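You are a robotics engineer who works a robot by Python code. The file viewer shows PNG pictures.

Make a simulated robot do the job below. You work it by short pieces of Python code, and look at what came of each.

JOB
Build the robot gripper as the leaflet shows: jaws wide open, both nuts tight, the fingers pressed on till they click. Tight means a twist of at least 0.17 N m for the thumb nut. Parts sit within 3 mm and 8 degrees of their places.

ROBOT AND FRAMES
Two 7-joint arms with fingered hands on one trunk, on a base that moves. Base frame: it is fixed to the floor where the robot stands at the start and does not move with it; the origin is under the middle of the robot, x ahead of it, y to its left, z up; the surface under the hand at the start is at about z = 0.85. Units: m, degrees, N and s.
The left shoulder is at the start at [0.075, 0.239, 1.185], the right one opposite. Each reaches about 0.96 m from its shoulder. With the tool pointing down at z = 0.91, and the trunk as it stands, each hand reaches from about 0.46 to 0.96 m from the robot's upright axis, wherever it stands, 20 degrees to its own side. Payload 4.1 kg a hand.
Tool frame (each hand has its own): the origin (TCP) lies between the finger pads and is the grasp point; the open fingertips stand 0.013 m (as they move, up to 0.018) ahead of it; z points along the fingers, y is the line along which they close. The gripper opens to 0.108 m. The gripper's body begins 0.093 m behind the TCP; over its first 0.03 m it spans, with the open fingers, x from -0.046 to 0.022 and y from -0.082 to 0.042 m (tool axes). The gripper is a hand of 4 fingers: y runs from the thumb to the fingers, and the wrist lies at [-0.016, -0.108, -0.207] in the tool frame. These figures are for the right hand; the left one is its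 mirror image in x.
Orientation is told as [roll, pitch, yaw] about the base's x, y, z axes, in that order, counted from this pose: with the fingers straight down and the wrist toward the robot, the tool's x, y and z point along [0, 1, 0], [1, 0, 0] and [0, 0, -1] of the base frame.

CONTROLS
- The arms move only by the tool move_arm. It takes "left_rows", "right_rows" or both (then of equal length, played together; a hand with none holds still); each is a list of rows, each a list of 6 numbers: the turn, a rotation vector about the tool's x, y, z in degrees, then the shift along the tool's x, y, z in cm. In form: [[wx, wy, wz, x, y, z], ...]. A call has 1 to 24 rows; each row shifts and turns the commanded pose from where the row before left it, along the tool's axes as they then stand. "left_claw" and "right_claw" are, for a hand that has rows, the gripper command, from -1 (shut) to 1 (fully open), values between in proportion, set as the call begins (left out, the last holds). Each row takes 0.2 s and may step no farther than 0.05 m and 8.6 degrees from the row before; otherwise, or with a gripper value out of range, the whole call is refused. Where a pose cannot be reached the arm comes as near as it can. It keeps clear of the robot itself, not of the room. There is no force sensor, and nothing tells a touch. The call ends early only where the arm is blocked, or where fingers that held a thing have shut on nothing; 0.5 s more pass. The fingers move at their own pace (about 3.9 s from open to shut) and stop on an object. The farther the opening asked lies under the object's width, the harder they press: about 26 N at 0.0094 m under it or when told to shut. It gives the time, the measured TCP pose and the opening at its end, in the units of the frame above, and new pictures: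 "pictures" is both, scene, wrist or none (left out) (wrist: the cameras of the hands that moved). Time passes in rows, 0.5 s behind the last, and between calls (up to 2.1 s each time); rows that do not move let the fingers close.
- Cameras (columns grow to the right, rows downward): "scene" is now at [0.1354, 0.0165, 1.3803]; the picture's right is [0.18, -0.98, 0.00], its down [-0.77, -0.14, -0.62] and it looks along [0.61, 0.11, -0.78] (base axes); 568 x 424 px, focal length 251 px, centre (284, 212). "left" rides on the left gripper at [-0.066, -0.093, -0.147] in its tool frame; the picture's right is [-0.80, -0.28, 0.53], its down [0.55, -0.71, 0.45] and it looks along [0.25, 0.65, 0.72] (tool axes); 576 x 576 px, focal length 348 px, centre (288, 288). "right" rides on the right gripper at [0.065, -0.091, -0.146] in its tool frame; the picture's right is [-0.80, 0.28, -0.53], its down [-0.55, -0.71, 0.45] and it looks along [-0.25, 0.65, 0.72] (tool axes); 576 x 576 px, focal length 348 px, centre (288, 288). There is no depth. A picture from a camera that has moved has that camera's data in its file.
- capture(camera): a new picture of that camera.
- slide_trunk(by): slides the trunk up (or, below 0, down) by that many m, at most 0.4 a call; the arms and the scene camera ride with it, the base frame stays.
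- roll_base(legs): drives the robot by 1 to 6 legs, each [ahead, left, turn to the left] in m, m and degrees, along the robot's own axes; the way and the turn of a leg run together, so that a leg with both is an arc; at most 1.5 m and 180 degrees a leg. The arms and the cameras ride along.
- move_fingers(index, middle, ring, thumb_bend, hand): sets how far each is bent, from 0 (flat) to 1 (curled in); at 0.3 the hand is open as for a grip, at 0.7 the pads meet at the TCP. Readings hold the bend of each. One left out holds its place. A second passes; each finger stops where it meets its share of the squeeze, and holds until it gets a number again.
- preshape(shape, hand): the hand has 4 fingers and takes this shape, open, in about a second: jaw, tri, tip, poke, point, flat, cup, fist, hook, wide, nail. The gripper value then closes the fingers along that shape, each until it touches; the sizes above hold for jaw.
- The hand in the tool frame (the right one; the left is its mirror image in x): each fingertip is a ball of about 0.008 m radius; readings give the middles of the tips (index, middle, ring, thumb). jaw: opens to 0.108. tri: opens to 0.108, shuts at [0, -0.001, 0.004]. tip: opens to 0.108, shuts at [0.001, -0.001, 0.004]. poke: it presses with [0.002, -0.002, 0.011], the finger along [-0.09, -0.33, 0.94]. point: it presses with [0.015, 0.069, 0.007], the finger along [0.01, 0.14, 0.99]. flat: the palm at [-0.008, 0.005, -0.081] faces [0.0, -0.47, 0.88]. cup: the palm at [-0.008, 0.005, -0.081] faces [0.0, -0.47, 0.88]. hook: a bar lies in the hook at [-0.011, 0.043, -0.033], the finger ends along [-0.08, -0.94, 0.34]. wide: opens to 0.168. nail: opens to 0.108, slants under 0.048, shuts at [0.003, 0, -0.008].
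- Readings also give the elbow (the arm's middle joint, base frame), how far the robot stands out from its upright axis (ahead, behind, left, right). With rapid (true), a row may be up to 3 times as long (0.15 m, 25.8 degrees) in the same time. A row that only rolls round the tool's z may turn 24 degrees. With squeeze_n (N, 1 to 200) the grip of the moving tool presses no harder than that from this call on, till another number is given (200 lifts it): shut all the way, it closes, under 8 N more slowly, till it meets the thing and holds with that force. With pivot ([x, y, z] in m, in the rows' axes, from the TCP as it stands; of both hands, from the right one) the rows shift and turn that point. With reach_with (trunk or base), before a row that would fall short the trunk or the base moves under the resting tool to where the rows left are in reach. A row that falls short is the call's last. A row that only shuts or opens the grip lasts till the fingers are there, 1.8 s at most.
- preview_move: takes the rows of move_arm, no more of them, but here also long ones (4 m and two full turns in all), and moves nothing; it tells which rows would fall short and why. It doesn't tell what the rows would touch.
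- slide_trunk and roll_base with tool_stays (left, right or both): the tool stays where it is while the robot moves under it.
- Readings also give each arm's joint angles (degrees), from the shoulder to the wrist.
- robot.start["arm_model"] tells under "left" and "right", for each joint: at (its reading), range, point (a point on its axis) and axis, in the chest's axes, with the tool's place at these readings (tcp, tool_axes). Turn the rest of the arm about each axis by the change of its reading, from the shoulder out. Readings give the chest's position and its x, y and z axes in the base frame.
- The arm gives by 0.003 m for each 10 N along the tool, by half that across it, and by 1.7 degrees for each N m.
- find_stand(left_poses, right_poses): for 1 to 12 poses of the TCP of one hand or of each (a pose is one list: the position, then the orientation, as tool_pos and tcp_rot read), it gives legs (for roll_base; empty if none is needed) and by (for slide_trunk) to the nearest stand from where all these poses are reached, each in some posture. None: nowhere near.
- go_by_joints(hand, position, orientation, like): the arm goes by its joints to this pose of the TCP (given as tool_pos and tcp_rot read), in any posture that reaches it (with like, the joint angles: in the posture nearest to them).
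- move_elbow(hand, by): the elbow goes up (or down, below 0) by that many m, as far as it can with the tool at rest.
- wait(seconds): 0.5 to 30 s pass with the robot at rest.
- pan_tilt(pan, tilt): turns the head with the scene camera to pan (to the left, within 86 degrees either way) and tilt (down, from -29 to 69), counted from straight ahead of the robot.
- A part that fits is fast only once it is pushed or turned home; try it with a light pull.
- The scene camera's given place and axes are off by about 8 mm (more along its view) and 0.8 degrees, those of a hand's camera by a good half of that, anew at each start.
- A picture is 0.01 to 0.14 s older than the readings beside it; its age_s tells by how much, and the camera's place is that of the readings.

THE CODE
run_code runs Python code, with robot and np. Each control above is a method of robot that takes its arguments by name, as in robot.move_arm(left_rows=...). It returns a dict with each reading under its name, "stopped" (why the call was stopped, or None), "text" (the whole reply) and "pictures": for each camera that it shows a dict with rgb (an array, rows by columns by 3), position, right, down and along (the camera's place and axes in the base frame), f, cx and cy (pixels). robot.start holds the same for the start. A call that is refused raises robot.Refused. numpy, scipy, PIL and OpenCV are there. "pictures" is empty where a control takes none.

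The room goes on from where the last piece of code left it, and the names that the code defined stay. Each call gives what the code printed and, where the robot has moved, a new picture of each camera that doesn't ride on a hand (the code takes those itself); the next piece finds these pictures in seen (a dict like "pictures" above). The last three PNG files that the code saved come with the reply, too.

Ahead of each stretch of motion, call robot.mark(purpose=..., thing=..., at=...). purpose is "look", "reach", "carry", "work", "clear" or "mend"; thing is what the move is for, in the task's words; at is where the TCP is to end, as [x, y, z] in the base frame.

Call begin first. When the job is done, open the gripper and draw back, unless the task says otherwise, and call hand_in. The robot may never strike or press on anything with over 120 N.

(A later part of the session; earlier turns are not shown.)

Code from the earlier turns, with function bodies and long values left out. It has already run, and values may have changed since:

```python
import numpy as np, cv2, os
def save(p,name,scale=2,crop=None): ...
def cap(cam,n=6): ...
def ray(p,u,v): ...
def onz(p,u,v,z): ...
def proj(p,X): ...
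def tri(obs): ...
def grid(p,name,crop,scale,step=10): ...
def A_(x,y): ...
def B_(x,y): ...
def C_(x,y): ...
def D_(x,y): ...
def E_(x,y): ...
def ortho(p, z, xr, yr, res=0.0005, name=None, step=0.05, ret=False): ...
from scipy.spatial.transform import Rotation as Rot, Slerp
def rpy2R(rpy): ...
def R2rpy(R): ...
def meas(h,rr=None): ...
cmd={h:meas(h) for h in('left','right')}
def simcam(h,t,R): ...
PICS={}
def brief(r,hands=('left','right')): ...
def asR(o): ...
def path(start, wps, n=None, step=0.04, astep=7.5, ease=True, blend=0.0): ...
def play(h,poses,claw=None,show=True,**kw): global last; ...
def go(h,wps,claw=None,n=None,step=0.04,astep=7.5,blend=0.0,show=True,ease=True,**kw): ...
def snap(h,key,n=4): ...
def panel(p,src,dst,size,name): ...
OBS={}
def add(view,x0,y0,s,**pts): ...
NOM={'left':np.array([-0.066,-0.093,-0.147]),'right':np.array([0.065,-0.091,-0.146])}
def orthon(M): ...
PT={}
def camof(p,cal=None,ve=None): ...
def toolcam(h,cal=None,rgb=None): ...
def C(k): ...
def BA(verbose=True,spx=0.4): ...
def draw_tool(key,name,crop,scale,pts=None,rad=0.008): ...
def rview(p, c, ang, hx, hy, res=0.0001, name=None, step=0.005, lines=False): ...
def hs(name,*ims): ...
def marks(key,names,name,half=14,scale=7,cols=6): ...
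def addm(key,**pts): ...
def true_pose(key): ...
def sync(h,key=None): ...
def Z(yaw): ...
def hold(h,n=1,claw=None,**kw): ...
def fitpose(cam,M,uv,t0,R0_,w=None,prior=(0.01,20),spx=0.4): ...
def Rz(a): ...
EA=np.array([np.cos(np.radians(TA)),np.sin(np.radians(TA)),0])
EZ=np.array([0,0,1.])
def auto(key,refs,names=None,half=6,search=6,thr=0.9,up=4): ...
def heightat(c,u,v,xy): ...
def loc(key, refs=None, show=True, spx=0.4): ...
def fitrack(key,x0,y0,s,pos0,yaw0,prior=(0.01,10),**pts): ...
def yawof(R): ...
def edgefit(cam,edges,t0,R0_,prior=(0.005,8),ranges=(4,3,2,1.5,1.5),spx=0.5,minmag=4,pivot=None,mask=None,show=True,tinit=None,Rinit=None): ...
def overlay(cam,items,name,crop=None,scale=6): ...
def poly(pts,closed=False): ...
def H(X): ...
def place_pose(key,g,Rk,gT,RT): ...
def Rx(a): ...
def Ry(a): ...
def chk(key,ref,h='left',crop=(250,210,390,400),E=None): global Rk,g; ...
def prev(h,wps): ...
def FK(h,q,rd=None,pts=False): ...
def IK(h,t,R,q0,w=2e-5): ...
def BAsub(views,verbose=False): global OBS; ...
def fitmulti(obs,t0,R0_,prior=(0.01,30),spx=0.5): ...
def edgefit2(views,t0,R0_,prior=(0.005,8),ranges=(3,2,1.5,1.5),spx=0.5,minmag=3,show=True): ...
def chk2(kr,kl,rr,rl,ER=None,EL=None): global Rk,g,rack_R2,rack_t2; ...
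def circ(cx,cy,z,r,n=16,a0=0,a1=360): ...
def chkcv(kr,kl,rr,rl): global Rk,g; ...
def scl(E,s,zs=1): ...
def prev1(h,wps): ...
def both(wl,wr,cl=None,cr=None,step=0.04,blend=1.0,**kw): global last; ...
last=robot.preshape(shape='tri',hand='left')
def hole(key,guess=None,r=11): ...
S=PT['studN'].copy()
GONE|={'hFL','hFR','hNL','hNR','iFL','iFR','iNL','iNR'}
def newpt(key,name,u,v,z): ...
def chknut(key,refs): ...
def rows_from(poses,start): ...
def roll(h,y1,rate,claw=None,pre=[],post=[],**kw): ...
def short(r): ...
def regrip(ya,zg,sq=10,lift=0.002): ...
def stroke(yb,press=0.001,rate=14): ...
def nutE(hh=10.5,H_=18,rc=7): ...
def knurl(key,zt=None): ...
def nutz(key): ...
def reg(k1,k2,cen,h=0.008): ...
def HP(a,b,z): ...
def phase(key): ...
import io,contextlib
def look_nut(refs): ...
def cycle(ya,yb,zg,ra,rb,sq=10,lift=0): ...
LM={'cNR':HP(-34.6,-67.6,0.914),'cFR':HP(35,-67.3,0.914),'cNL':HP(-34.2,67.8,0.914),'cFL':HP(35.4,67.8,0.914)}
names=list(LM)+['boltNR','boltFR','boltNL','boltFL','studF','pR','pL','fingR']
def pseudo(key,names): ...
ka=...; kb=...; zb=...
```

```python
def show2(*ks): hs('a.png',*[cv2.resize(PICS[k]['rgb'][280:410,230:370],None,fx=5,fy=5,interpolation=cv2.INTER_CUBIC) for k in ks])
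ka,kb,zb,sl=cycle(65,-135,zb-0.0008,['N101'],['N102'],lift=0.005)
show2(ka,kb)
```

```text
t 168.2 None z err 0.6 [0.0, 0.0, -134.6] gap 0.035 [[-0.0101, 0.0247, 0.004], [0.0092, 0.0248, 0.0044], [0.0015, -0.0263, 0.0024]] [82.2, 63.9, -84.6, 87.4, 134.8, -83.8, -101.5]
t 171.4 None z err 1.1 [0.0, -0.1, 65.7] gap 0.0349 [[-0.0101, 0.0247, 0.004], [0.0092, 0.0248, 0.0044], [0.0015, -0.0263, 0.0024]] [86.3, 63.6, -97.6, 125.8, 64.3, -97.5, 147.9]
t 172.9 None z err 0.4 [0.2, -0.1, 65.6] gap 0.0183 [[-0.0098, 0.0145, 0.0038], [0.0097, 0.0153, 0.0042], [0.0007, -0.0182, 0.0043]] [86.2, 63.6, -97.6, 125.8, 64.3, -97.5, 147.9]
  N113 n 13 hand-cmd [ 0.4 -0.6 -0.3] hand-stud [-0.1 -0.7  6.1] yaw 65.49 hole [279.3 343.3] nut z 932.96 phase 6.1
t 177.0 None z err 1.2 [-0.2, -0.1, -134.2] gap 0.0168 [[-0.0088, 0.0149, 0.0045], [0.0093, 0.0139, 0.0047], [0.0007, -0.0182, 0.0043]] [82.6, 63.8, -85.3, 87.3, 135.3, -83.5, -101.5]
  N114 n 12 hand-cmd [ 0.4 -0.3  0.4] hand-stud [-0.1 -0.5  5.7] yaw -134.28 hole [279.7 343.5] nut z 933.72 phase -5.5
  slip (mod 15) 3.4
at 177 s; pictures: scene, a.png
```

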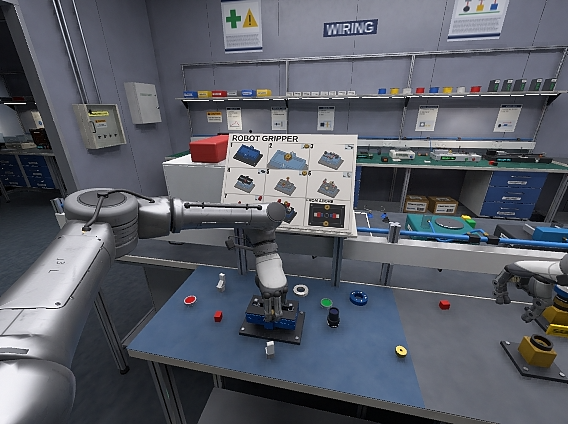

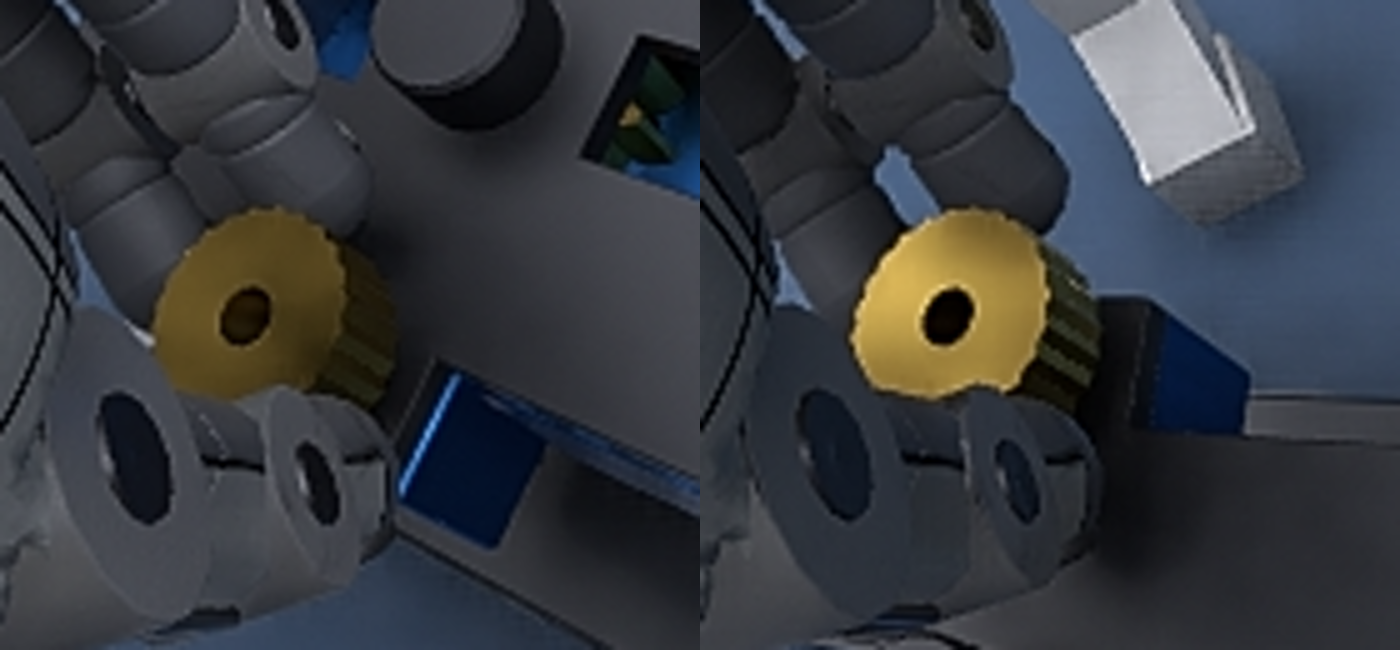

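```python
short(hold('left',1,claw=-1,squeeze_n=16,show=False))
k1,z1,p1=look_nut(['N102'])
short(roll('left',-146,4,show=False))
k2,z2,p2=look_nut(['N102'])
print('slip',(p2-p1)%15)
show2(k1,k2)
```

```text
t 177.7 None z err 1.1 [-0.2, -0.1, -134.1] gap 0.0161 [[-0.0088, 0.0149, 0.0045], [0.0093, 0.0139, 0.0047], [-0.0006, -0.0182, 0.003]] [82.6, 63.8, -85.4, 87.3, 135.3, -83.4, -101.3]
  N115 n 11 hand-cmd [ 0.5 -0.1  0.2] hand-stud [-0.  -0.3  5.5] yaw -134.09 hole [279.3 343.1] nut z 933.59 phase -5.9
t 179.0 None z err 1.5 [0.1, -0.2, -145.1] gap 0.0155 [[-0.0094, 0.0158, 0.0052], [0.0087, 0.0117, 0.0039], [0.0001, -0.0179, 0.0026]] [83.5, 61.1, -85.9, 85.3, 134.1, -89.2, -109.6]
  N116 n 4 hand-cmd [ 1.3 -2.   0.3] hand-stud [ 0.8 -2.1  5.6] yaw -145.15 hole [282.8 341.8] nut z 933.51 phase 6.3
slip 12.135802021542329
at 179 s; pictures: scene, a.png
```

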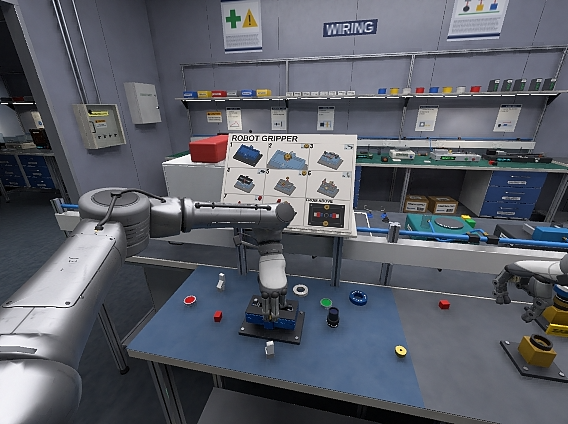

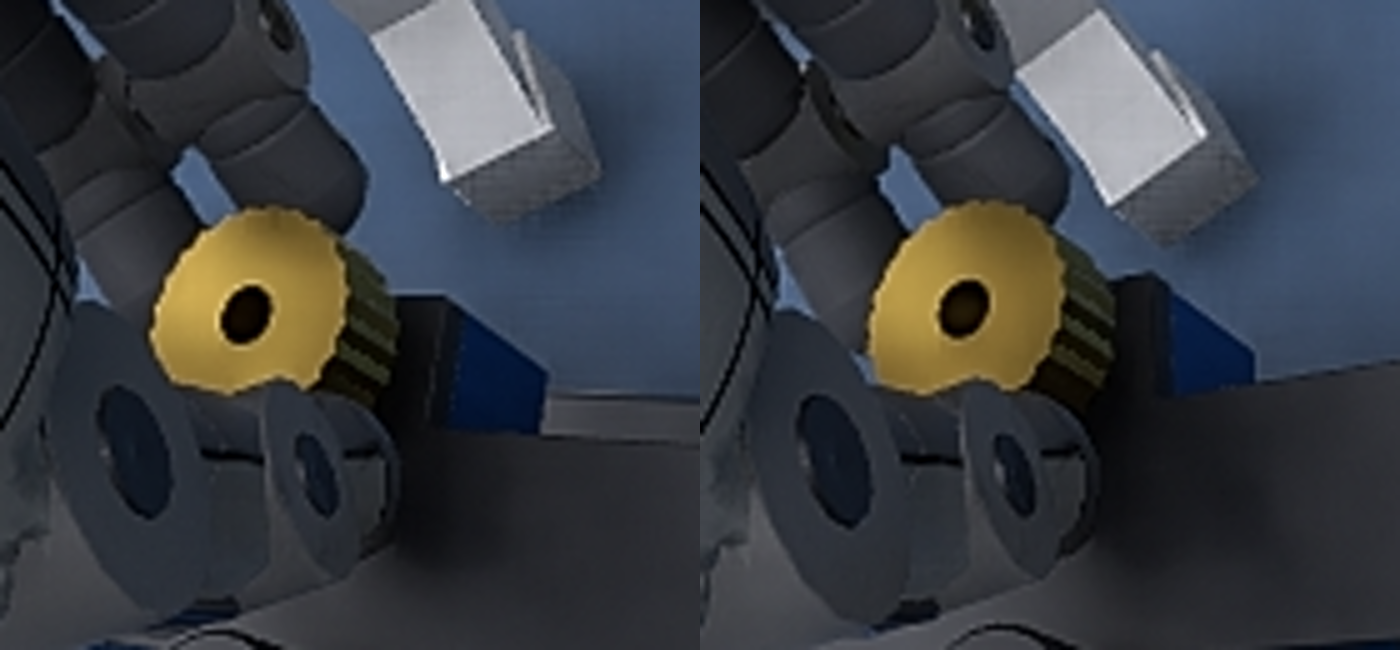

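```python
def relrot(k1,k2):
    a,b=[cv2.cvtColor(PICS[k]['rgb'],cv2.COLOR_RGB2GRAY) for k in(k1,k2)]
    m=np.zeros_like(a);m[5:165,5:-5]=255
    p0=cv2.goodFeaturesToTrack(a,150,0.02,8,mask=m);p1,st,_=cv2.calcOpticalFlowPyrLK(a,b,p0,None)
    c=C(k1);d0=np.array([ray(c,*(p+0.5))[1] for p in p0[st==1]]);d1=np.array([ray(c,*(p+0.5))[1] for p in p1[st==1]])
    r,_=Rot.align_vectors(d0,d1);return r.as_rotvec(degrees=True).round(3)
robot.mark(purpose='clear',thing='first thumb nut',at=[float(S[0]),float(S[1]),0.97])
short(hold('left',3,claw=-0.33,show=False))
k3,z3,p3=look_nut([k2]);print('spring-back',relrot(k2,k3))
N2=PT['nut2'].copy();t,R=cmd['left']
prev1('left',[(t+0.04*EZ,R),((0.62,0.2,0.975),Z(-90)),((0.66,0.02,0.96),Z(-30)),((N2[0],N2[1],0.90),Z(-20)),((N2[0],N2[1],0.867),Z(-20)),((N2[0],N2[1],0.96),Z(-20)),(PT['studF']+0.03*EZ,Z(70)),(PT['studF']+0.006*EZ,Z(70)),(PT['studF']+0.006*EZ,Z(-85)),(PT['studF']+0.006*EZ,Z(0)),(PT['studF']+0.006*EZ,Z(90))])
```

```text
t 181.1 None z err 1.5 [0.0, -0.1, -145.2] gap 0.0368 [[-0.0091, 0.0254, 0.0044], [0.0093, 0.0262, 0.0034], [0.0016, -0.0263, 0.0029]] [83.5, 61.2, -86.0, 85.4, 133.9, -89.2, -109.5]
  N117 n 3 hand-cmd [-0.6 -0.1  0.5] hand-stud [-1.1 -0.2  5.8] yaw -145.28 hole [279.2 345.4] nut z 933.49 phase 6.4
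spring-back [ 0.163 -0.083 -0.128]
every row is in reach
at 181 s; pictures: scene
```

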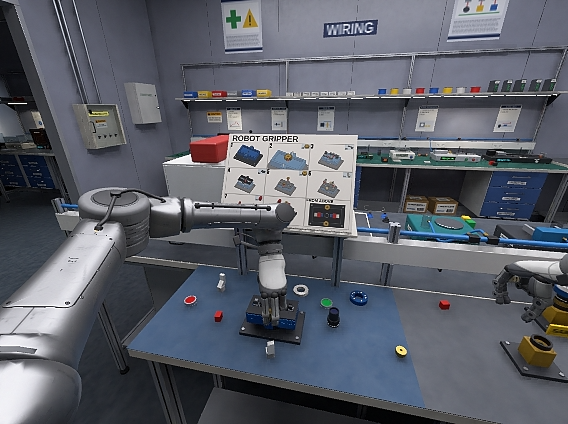

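```python
robot.mark(purpose='work',thing='tighten the first thumb nut',at=[float(S[0]),float(S[1]),0.932])
t,R=cmd['left'];cmd['left']=(t,R)
short(roll('left',-105,16,pre=[(t+0.004*EZ,R)],post=[(t+[0.0003,0.0003,0],Z(-105))],show=False))
short(hold('left',2,claw=-1,squeeze_n=25,show=False))
k1,z1,p1=look_nut(['L32','N102'])
short(roll('left',-135,6,show=False))
k2,z2,p2=look_nut(['N102'])
print('slip',(p2-p1)%15)
show2(k1,k2)
```

```text
t 182.7 None z err -0.8 [-0.3, -0.1, -104.4] gap 0.0372 [[-0.0092, 0.025, 0.0045], [0.0093, 0.0262, 0.0034], [0.0016, -0.0263, 0.0029]] [82.5, 71.8, -87.8, 96.0, 136.2, -63.4, -78.8]
t 184.6 None z err -0.7 [-0.2, -0.2, -104.4] gap 0.0183 [[-0.0087, 0.0159, 0.0037], [0.0101, 0.0165, 0.0041], [-0.0005, -0.0163, 0.0036]] [82.5, 71.9, -87.8, 96.0, 136.2, -63.4, -78.9]
  N118 n 10 hand-cmd [ 0.3  0.7 -0.7] hand-stud [0.1 0.8 4.6] yaw -104.58 hole [277.4 341.2] nut z 933.60 phase -4.1
t 186.5 None z err -0.6 [0.1, -0.1, -134.3] gap 0.0162 [[-0.0089, 0.016, 0.0034], [0.0086, 0.0137, 0.004], [-0.0005, -0.0163, 0.0036]] [82.2, 63.8, -84.7, 87.1, 135.0, -83.6, -101.7]
  N119 n 11 hand-cmd [ 1.9 -0.1 -0.2] hand-stud [1.7 0.  5.1] yaw -134.37 hole [279.7 339.5] nut z 933.75 phase 4.4
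slip 8.58106531548449
at 186 s; pictures: scene, a.png
```

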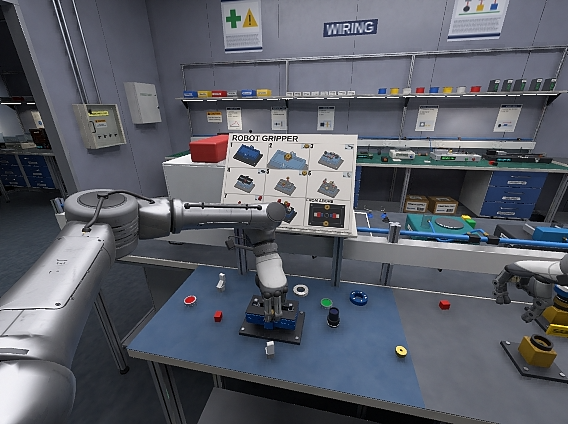

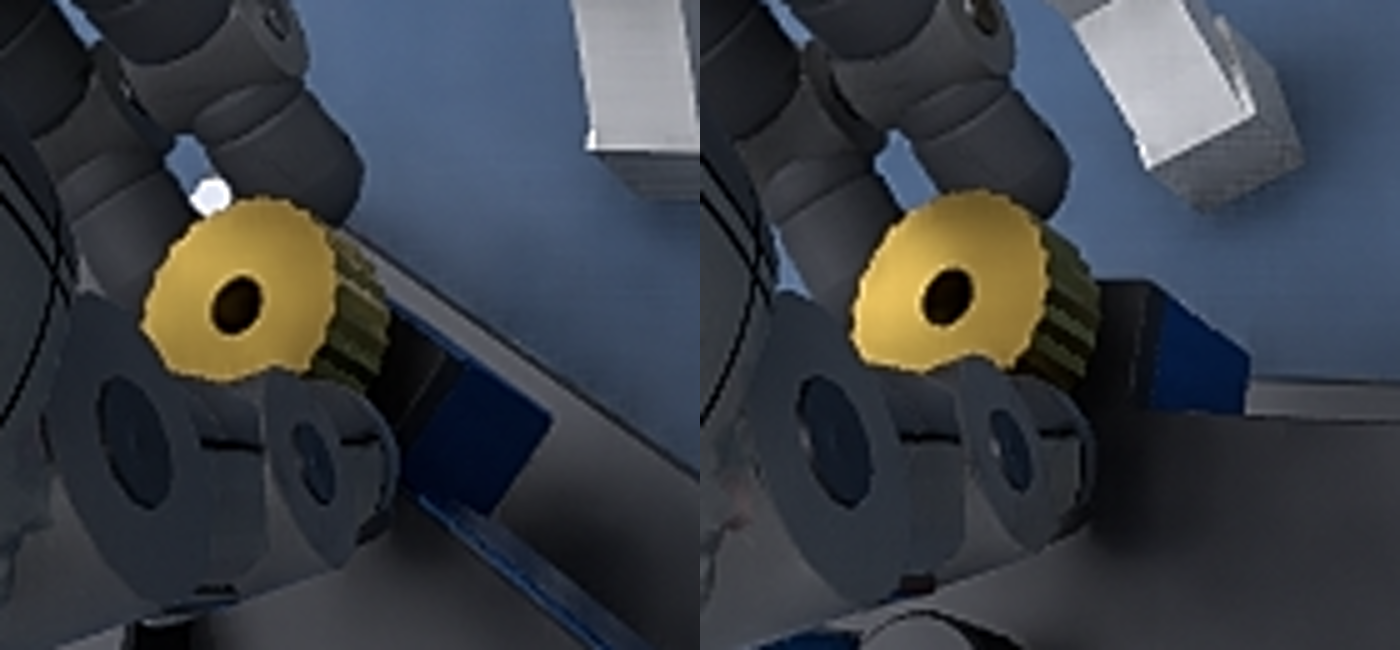

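```python
robot.mark(purpose='clear',thing='first thumb nut',at=[float(S[0]),float(S[1]),0.97])
short(hold('left',2,claw=-0.25,show=False))
k3,z3,p3=look_nut([k2]);print('spring-back',relrot(k2,k3))
PT['nutN']=np.r_[S[:2],0.9333]
t,R=cmd['left'];N2=PT['nut2'].copy()
robot.mark(purpose='reach',thing='second thumb nut',at=[float(N2[0]),float(N2[1]),0.867])
go('left',[(t+0.025*EZ,R),(t+[0.005,-0.03,0.042],Z(-122)),((0.658,0.02,0.955),Z(-25)),((N2[0],N2[1],0.90),Z(-15))],step=0.03,astep=7.5,blend=0.8)
p=snap('left','L40',6);loc('L40',['L26'])
save(p,'a.png',1.5);marks('L40',['nut2','padR','ring','green','boltNR','boltFR'],'b.png')
```

```text
t 188.2 None z err -0.8 [0.1, -0.1, -134.6] gap 0.0408 [[-0.01, 0.0262, 0.0047], [0.0092, 0.0281, 0.0039], [0.0013, -0.028, 0.0032]] [82.2, 63.8, -84.7, 87.1, 134.9, -83.8, -101.7]
  N120 n 9 hand-cmd [ 0.5  0.2 -0.1] hand-stud [0.3 0.3 5.2] yaw -134.71 hole [278.1 341.9] nut z 933.89 phase 5.8
spring-back [ 0.154  0.165 -0.332]
t=194.1 stopped=None
 left pos [0.6749, -0.034, 0.9006] rot [-0.1, 0.0, -14.4] gap 0.0409 q [68.5, 30.1, -72.4, 101.7, 37.9, -76.3, 73.6] err(mm) [3.1 2.  0.6]
   tips [[-0.01, 0.0262, 0.0047], [0.0092, 0.0281, 0.0039], [0.0268, -0.0079, -0.0599], [0.0013, -0.028, 0.0032]] elbow [0.4441, 0.3277, 1.0882]
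 chest [0.0046, -0.0018, 1.183]
L40 {'nut2': (-0.6, -0.1, 0.95), 'padR': (-0.0, 1.0, 1.0)}
L40 pose [ 0.6759 -0.036   0.8989] [ -0.03   0.05 -14.42] minus cmd [ 4.2 -0.  -1.1] n 2 max 0.7
at 194 s; pictures: scene, a.png, b.png
```

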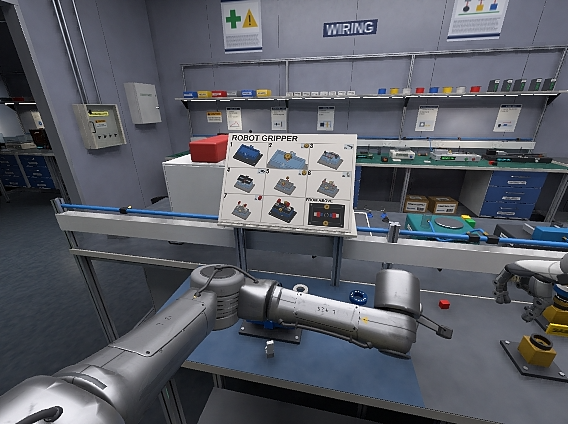

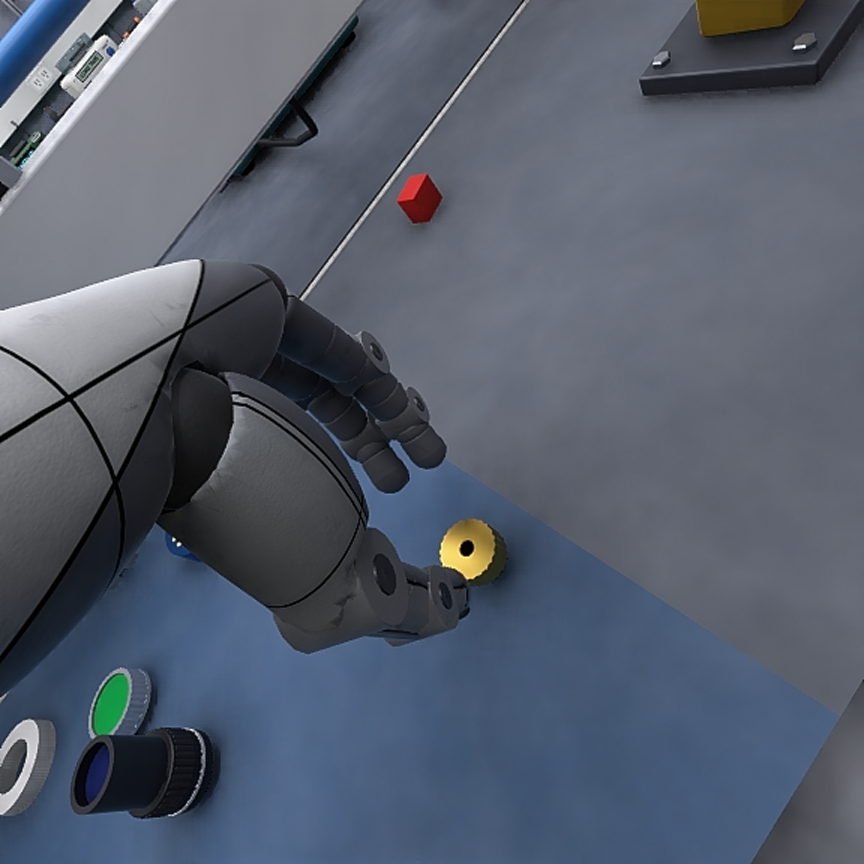

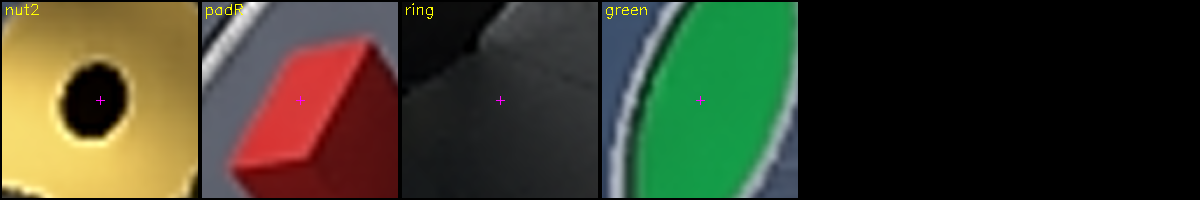

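```python
addm('L40',nut2=(94,100));add('L40',0,0,1.5,green=(112,706));loc('L40')
N2=onz(C('L40'),*OBS['L40']['nut2'],0.8684);print(N2)
sync('left','L40')
Rg=Z(-14.5);tg=N2-Rg@np.array([0.0005,0.0003,0]);tg[2]=0.8672
go('left',[(tg+[0,0,0.014],Rg),(tg,Rg)],step=0.015,claw=-0.33)
hold('left',1,claw=-1,squeeze_n=10)
p=snap('left','L41',6);GONE|={'nut2'};t,R=loc('L41',['L40'])
uv=hole('L41');nut_t=R.T@(onz(C('L41'),*uv,0.8684)-t);print(uv,nut_t)
grid(p,'a.png',(230,280,350,410),6)
assert np.linalg.norm(nut_t)<0.003 and 0.014<last['left_finger_gap']<0.022
S=PT['studF'].copy()
Rp=Z(75);tp=S-Rp@nut_t;tp[2]=0.959
robot.mark(purpose='carry',thing='second thumb nut onto the far stud',at=[float(tp[0]),float(tp[1]),0.936])
t0=cmd['left'][0]
go('left',[(t0+[0,0,0.02],Rg),(t0+[0,0.03,0.09],Z(-8)),(tp+[0.0,-0.04,0.014],Z(68)),(tp,Rp)],step=0.03,astep=7.5,blend=1.0)
p=snap('left','L42',6);GONE|={'studN'};loc('L42',['N101','L28','R4'])
print(hole('L42'))
save(p,'b.png',2);marks('L42',[k for k in PT if k not in GONE and k[0] not in 'es' or k=='studF'],'c.png')
```

```text
L40 pose [ 0.6761 -0.0358  0.8994] [  0.07   0.05 -14.46] minus cmd [ 4.3  0.2 -0.6] n 3 max 1.7
[ 0.6726 -0.0352  0.8684]
sync left [ 4.3  0.2 -0.6] [  0.07   0.05 -14.46]
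t=195.3 stopped=None
 left pos [0.6708, -0.0351, 0.8669] rot [-0.1, 0.1, -14.4] gap 0.0365 q [66.3, 29.4, -74.8, 100.5, 34.8, -74.0, 74.8] err(mm) [-1.4  0.5 -0.3]
   tips [[-0.0091, 0.0252, 0.0038], [0.0088, 0.0257, 0.0038], [0.0268, -0.0079, -0.0599], [0.0012, -0.0263, 0.0032]] elbow [0.441, 0.3218, 1.0702]
 chest [0.0053, -0.0023, 1.1849]
t=197.0 stopped=None
 left pos [0.671, -0.0351, 0.867] rot [-0.1, 0.1, -14.4] gap 0.0177 q [66.3, 29.4, -74.7, 100.5, 34.8, -74.0, 74.8] err(mm) [-1.2  0.5 -0.2]
   tips [[-0.01, 0.0152, 0.0043], [0.0103, 0.0158, 0.004], [0.0254, -0.0067, -0.0665], [-0.0008, -0.0174, 0.0029]] elbow [0.441, 0.3218, 1.0702]
 chest [0.0054, -0.0022, 1.1849]
L41 {'padR': (0.5, 1.2, 0.98)}
L41 pose [ 0.6717 -0.0351  0.8674] [ -0.07   0.02 -14.43] minus cmd [-0.6  0.5  0.2] n 1 max 0.3
[279.5258 342.307 ] [-0.0001  0.0004 -0.001 ]
t=201.5 stopped=None
 left pos [0.6688, 0.3084, 0.9601] rot [0.2, -0.1, 75.0] gap 0.0180 q [81.2, 58.0, -84.6, 106.9, 67.0, -104.8, 139.6] err(mm) [-0.7  2.2  1.1]
   tips [[-0.0096, 0.0144, 0.0053], [0.01, 0.0157, 0.0036], [0.0264, -0.0039, -0.0704], [-0.0006, -0.0181, 0.0035]] elbow [0.3994, 0.4605, 1.2236]
 chest [0.0057, 0.0005, 1.1806]
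L42 {'s-7_-17': (-2.7, 2.1, 0.94), 's8_-17': (-2.8, 2.2, 0.97), 's8_-58': (-3.3, 2.4, 0.96), 'e35_-11': (-4.0, 3.3, 0.92), 'boltFR': (-3.0, 0.8, 0.94), 'pR': (-2.4, 1.3, 0.95), 'washer': (4.6, -3.4, 0.91)}
dropped ['e35_-11', 'washer']
L42 pose [0.6688 0.3067 0.959 ] [ 0.18 -0.05 74.92] minus cmd [-0.7  0.6  0. ] n 5 max 0.8
[279.2454 342.9436]
at 201 s; pictures: scene, a.png, b.png, c.png
```

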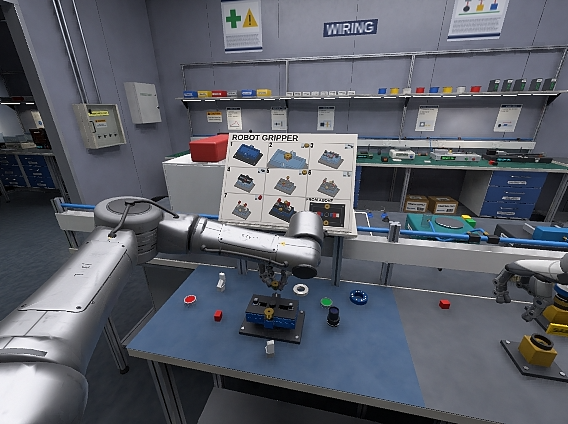

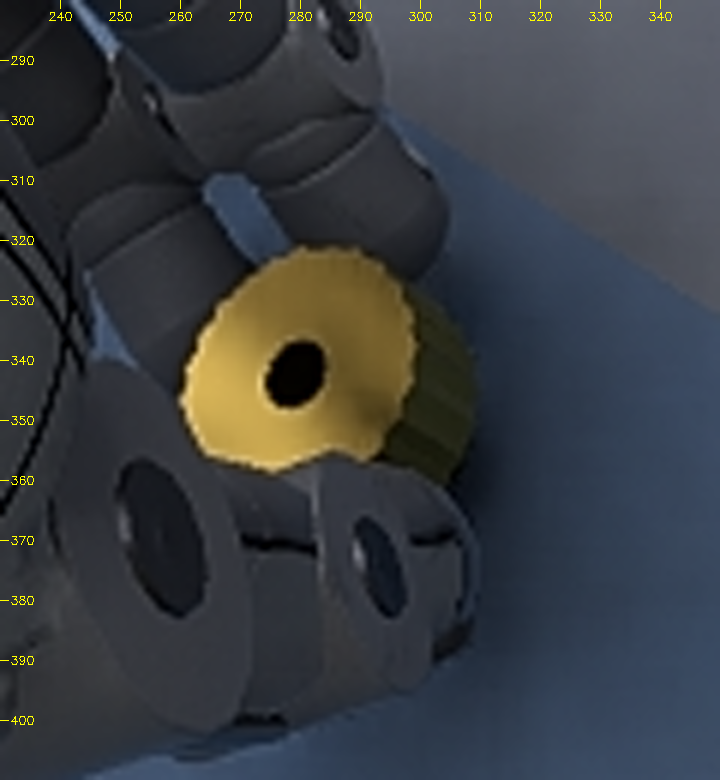

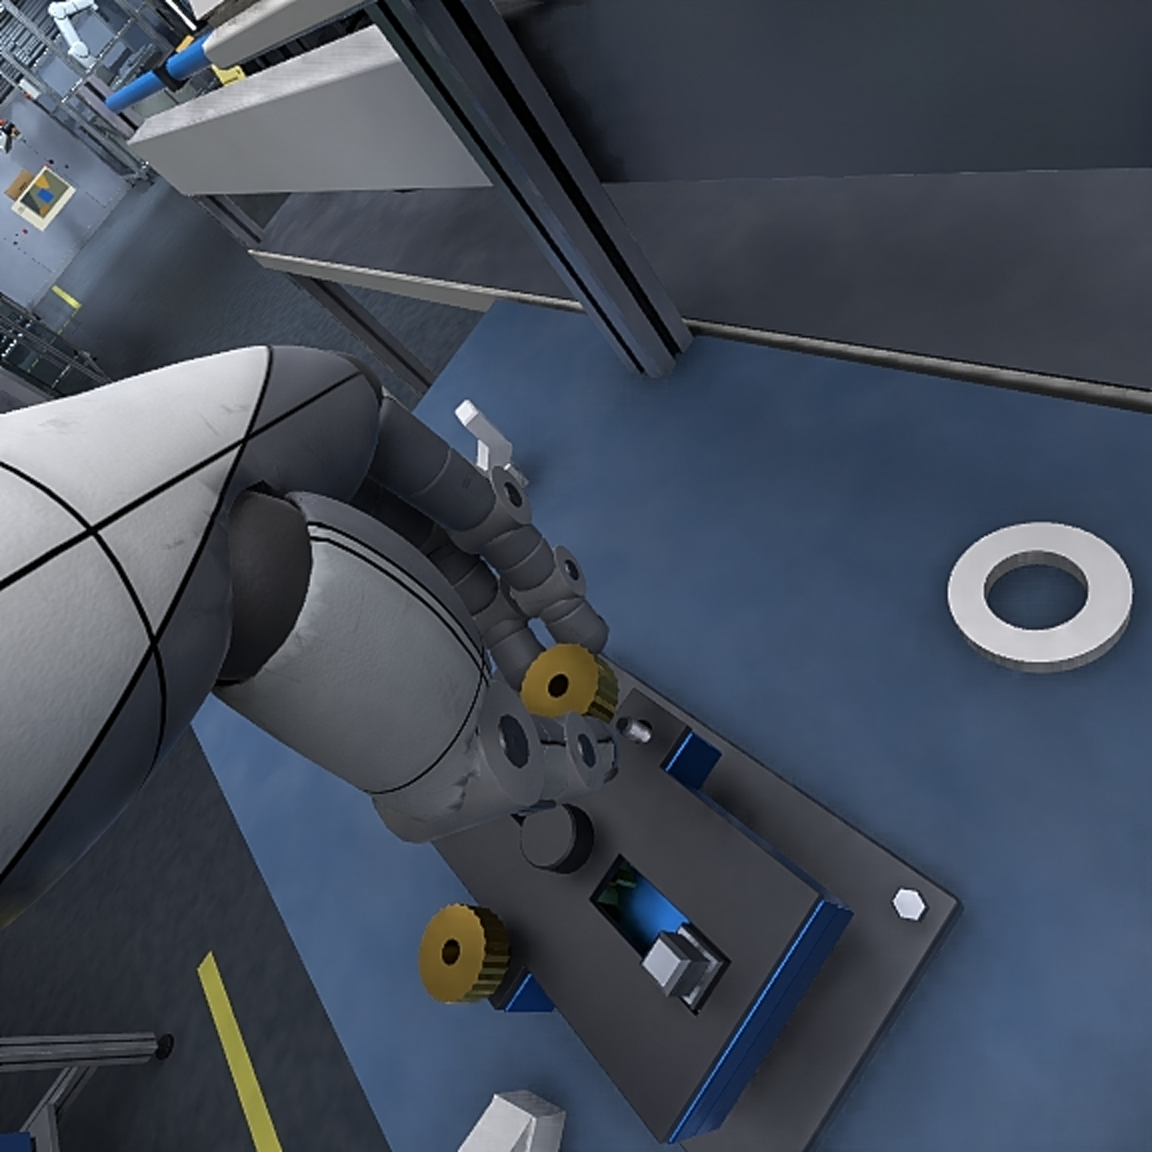

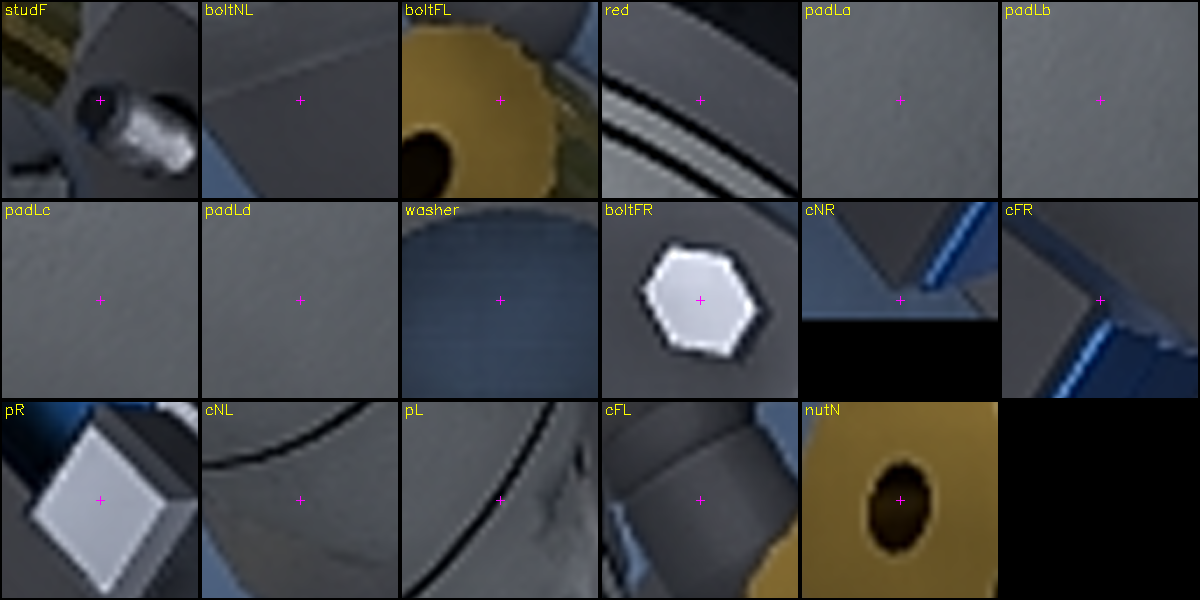

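```python
OBS['L42']={}
addm('L42',studF=(97,109),boltFR=(700,301),nutN=(899,508),pR=(99,508));add('L42',0,0,2,washer=(1035,589.5))
t,R=loc('L42');print('nut-stud',(t+R@nut_t-S)*1000)
pseudo('L42',['boltFR','nutN','pR','cFR','s-7_-17','s8_-17','s8_-58','s-7_-58','e35_-11','e50_-11'])
sync('left','L42')
Rp=Z(75);tp=S-Rp@nut_t+(0.018+0.002)*EZ
go('left',[(tp,Rp)],step=0.005)
chknut('L43',['L42'])
```

```text
L42 pose [0.669  0.307  0.9588] [ 0.22 -0.04 74.87] minus cmd [-0.5  0.9 -0.2] n 5 max 0.8
nut-stud [-0.4539  0.8596 33.3976]
sync left [-0.5  0.9 -0.2] [ 0.22 -0.04 74.87]
t=202.8 stopped=None
 left pos [0.6688, 0.3061, 0.9467] rot [-0.5, -0.1, 74.9] gap 0.0184 q [79.9, 57.6, -84.9, 107.0, 65.5, -103.8, 140.7] err(mm) [-0.7 -0.1  1.3]
   tips [[-0.0091, 0.0156, 0.0041], [0.01, 0.0157, 0.0036], [0.0264, -0.0039, -0.0704], [-0.0006, -0.0181, 0.0035]] elbow [0.4005, 0.4646, 1.2179]
 chest [0.0057, 0.0005, 1.1806]
L43 {'boltFR': (-4.9, -0.8, 0.95), 'nutN': (-4.1, -0.8, 0.97), 'cFR': (-5.1, -1.1, 0.91), 's-7_-17': (-4.2, -0.6, 0.98), 's8_-17': (-4.3, -0.7, 0.99), 's8_-58': (-5.1, -1.0, 0.99), 's-7_-58': (-5.0, -1.2, 0.94), 'e50_-11': (-4.4, -0.1, 0.94)}
L43 pose [0.6691 0.3054 0.945 ] [-0.48  0.02 74.85] minus cmd [-0.4 -0.8 -0.4] n 8 max 0.5
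hole px [279.23 343.57] nut(top) by hand - stud [-0.4 -0.8 19.6]  top z by ray 0.9449 side miss [-1.2 -0.4]
at 203 s; pictures: scene, c.png
```

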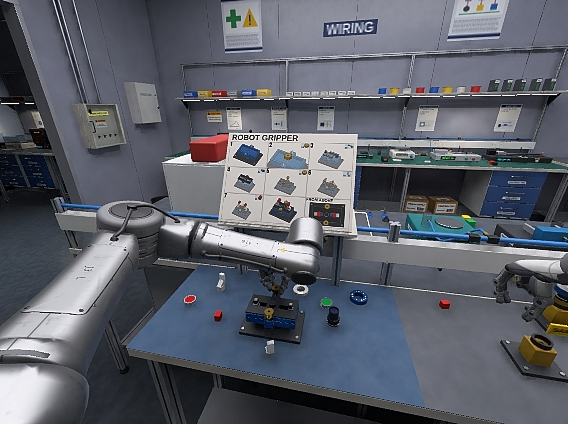

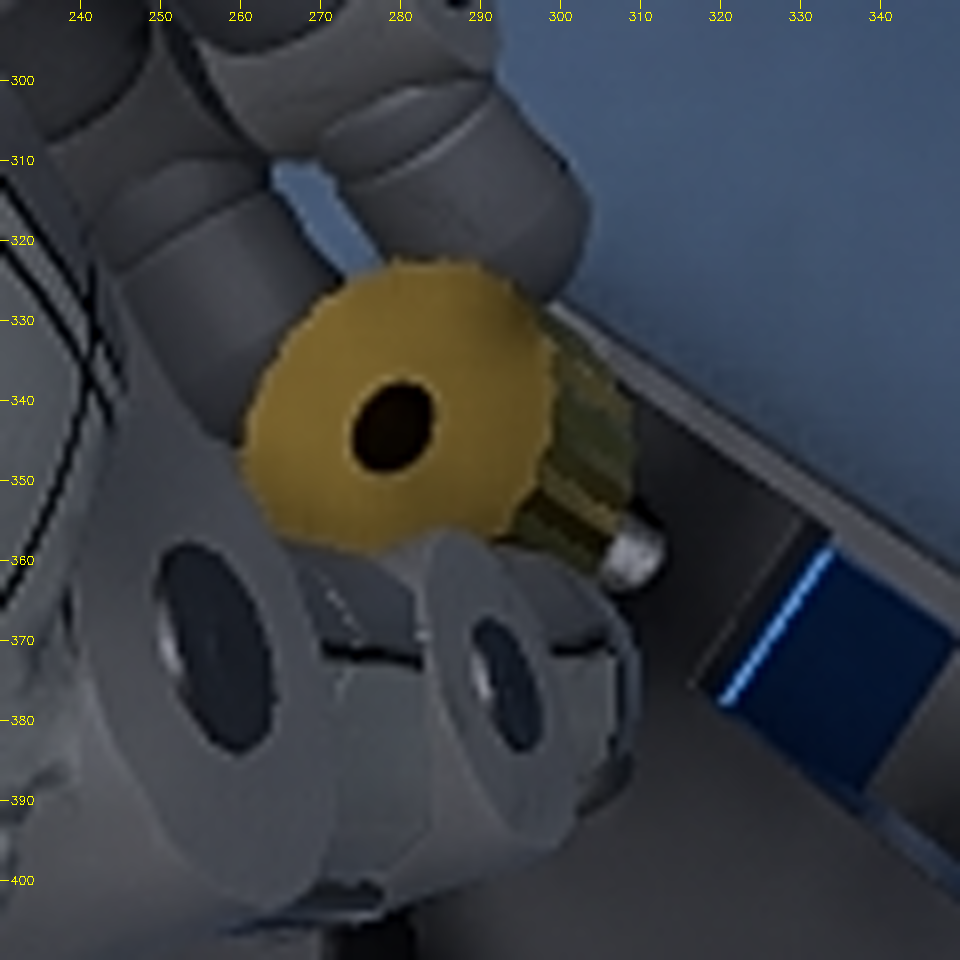

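```python
t,R=cmd['left'];cmd['left']=(t,Rx(-0.3)@R)
t1=t+[0.0009,0.0008,-0.0003]
play('left',[(t1,R),(t1-0.001*EZ,R),(t1-0.003*EZ,R),(t1-0.0055*EZ,R),(t1-0.008*EZ,R),(t1-0.0098*EZ,R)])
chknut('L44',['L43','L42'])
# clearance of the wrist housing to the leaflet for the stroke's end
A=PT['lfc2'];n_=np.cross(PT['lfc3']-A,PT['lfc1']-A);n_/=np.linalg.norm(n_);n_*=-np.sign(n_[0]);print(n_)
for y in(-70,-80,-90,-100,-110,85,95):
    Rr=Z(y);T=S+0.006*EZ
    w=T+Rr@[0.016,-0.108,-0.207];w2=T+Rr@[0.016,-0.145,-0.255];cam=T+Rr@NOM['left'];hb=T+Rr@[0.016,-0.06,-0.145]
    print(y,'plane dist wrist %.3f end %.3f'%((w-A)@n_,(w2-A)@n_),'lip dist: hand base %.3f cam %.3f wrist %.3f'%tuple(np.hypot((np.array([0.832,0.1166,1.08])-P_)@EA,P_[2]-1.08) for P_ in(hb,cam,w)))
```

```text
t=204.5 stopped=None
 left pos [0.669, 0.3063, 0.9358] rot [-0.5, -0.1, 74.9] gap 0.0180 q [79.1, 57.3, -85.2, 106.5, 64.6, -103.1, 140.7] err(mm) [-1.4 -0.7  0.5]
   tips [[-0.0091, 0.0156, 0.0041], [0.01, 0.0157, 0.0036], [0.0264, -0.0039, -0.0704], [0.0015, -0.0181, 0.0032]] elbow [0.398, 0.464, 1.2108]
 chest [0.0052, 0.0003, 1.1806]
L44 {'boltFR': (-1.8, 0.9, 0.93), 'nutN': (-3.0, 0.7, 0.98), 'cFR': (-2.2, 1.0, 0.95), 's-7_-17': (-2.5, 0.8, 0.96), 's8_-17': (-2.3, 0.6, 0.99), 's8_-58': (-2.5, 1.0, 0.99), 'e50_-11': (-1.8, 0.3, 0.96), 's-7_-58': (-2.8, 0.9, 0.95)}
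L44 pose [0.6699 0.3064 0.9364] [-0.42 -0.02 74.83] minus cmd [-0.5 -0.6  1.1] n 8 max 0.4
hole px [278.87 343.67] nut(top) by hand - stud [ 0.4  0.2 11. ]  top z by ray 0.9373 side miss [-0.3 -0.1]
[-0.8472 -0.1968  0.4935]
-70 plane dist wrist 0.127 end 0.155 lip dist: hand base 0.108 cam 0.193 wrist 0.128
-80 plane dist wrist 0.111 end 0.133 lip dist: hand base 0.097 cam 0.178 wrist 0.112
-90 plane dist wrist 0.095 end 0.111 lip dist: hand base 0.087 cam 0.160 wrist 0.097
-100 plane dist wrist 0.080 end 0.091 lip dist: hand base 0.078 cam 0.141 wrist 0.084
-110 plane dist wrist 0.067 end 0.073 lip dist: hand base 0.070 cam 0.121 wrist 0.074
85 plane dist wrist 0.172 end 0.206 lip dist: hand base 0.150 cam 0.082 wrist 0.175
95 plane dist wrist 0.157 end 0.185 lip dist: hand base 0.140 cam 0.063 wrist 0.158
at 204 s; pictures: scene, c.png
```

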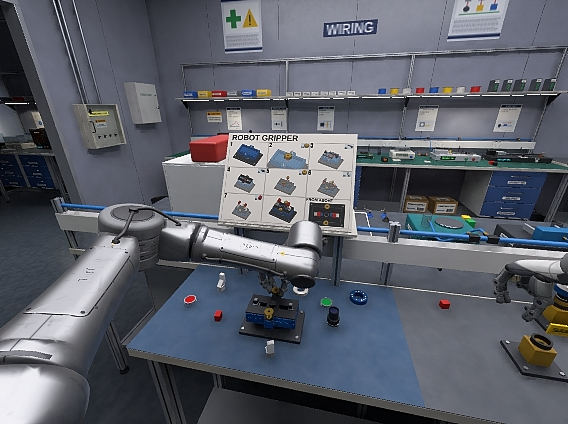

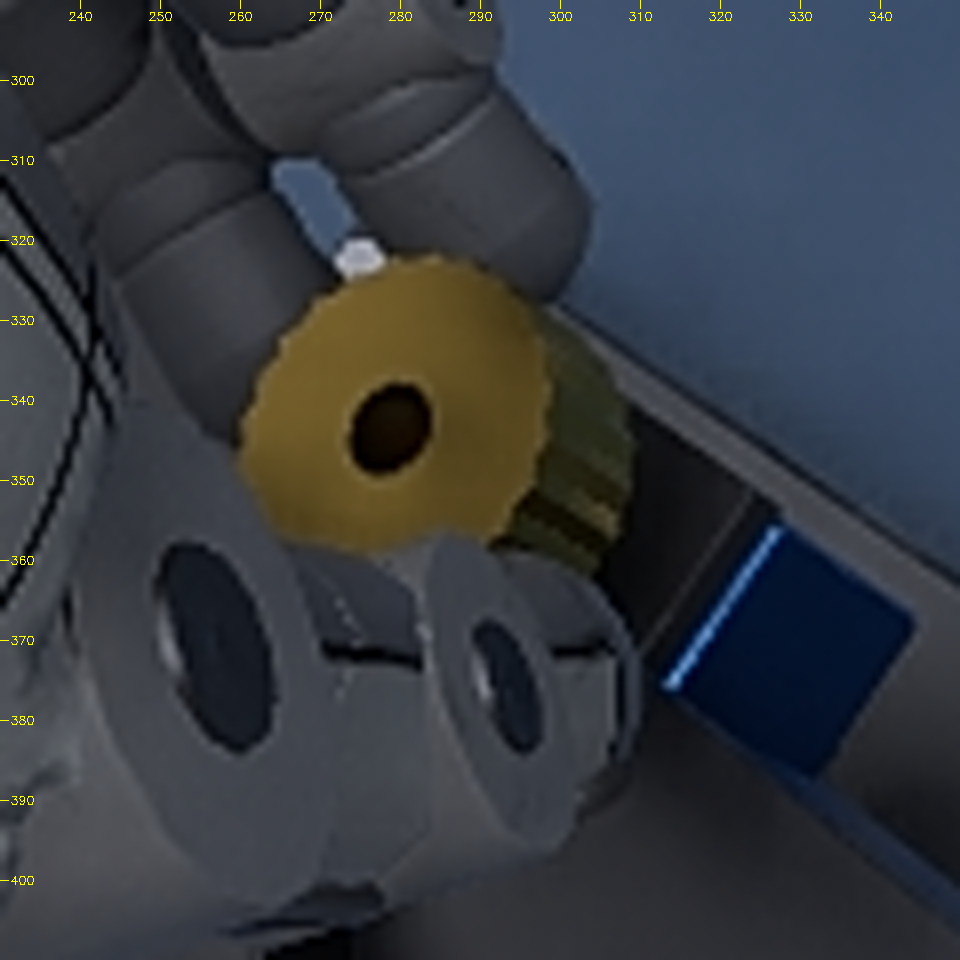

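```python
robot.mark(purpose='work',thing='screw down the second thumb nut',at=[float(S[0]),float(S[1]),0.932])
GONE|={'studF'}
t,R=cmd['left'];t=t+[-0.0003,-0.0002,0]
go('left',[(t-0.0003*EZ,Z(-6)),(t-0.0006*EZ,Z(-87))],astep=8)
kb,zb,pb=look_nut(['L32','N102','L12'])
save(PICS[kb],'a.png',1.5);marks(kb,[k for k in PT if k not in GONE],'b.png',cols=8,scale=6)
```

```text
t=209.4 stopped=None
 left pos [0.6693, 0.3079, 0.9365] rot [0.4, -0.2, -86.7] gap 0.0186 q [75.3, 67.3, -76.1, 84.1, 128.2, -62.7, -65.3] err(mm) [-0.8  1.1  1.8]
   tips [[-0.0091, 0.0156, 0.0041], [0.01, 0.0157, 0.0036], [0.0264, -0.0039, -0.0704], [-0.0003, -0.0182, 0.0031]] elbow [0.3536, 0.5132, 1.2239]
 chest [0.005, 0.0016, 1.1858]
  N121 n 7 hand-cmd [-0.5  0.   1.5] hand-stud [-0.1  0.3  9.8] yaw -86.67 hole [278.9 342.6] nut z 937.43 phase -2.3
at 209 s; pictures: scene, a.png, b.png
```

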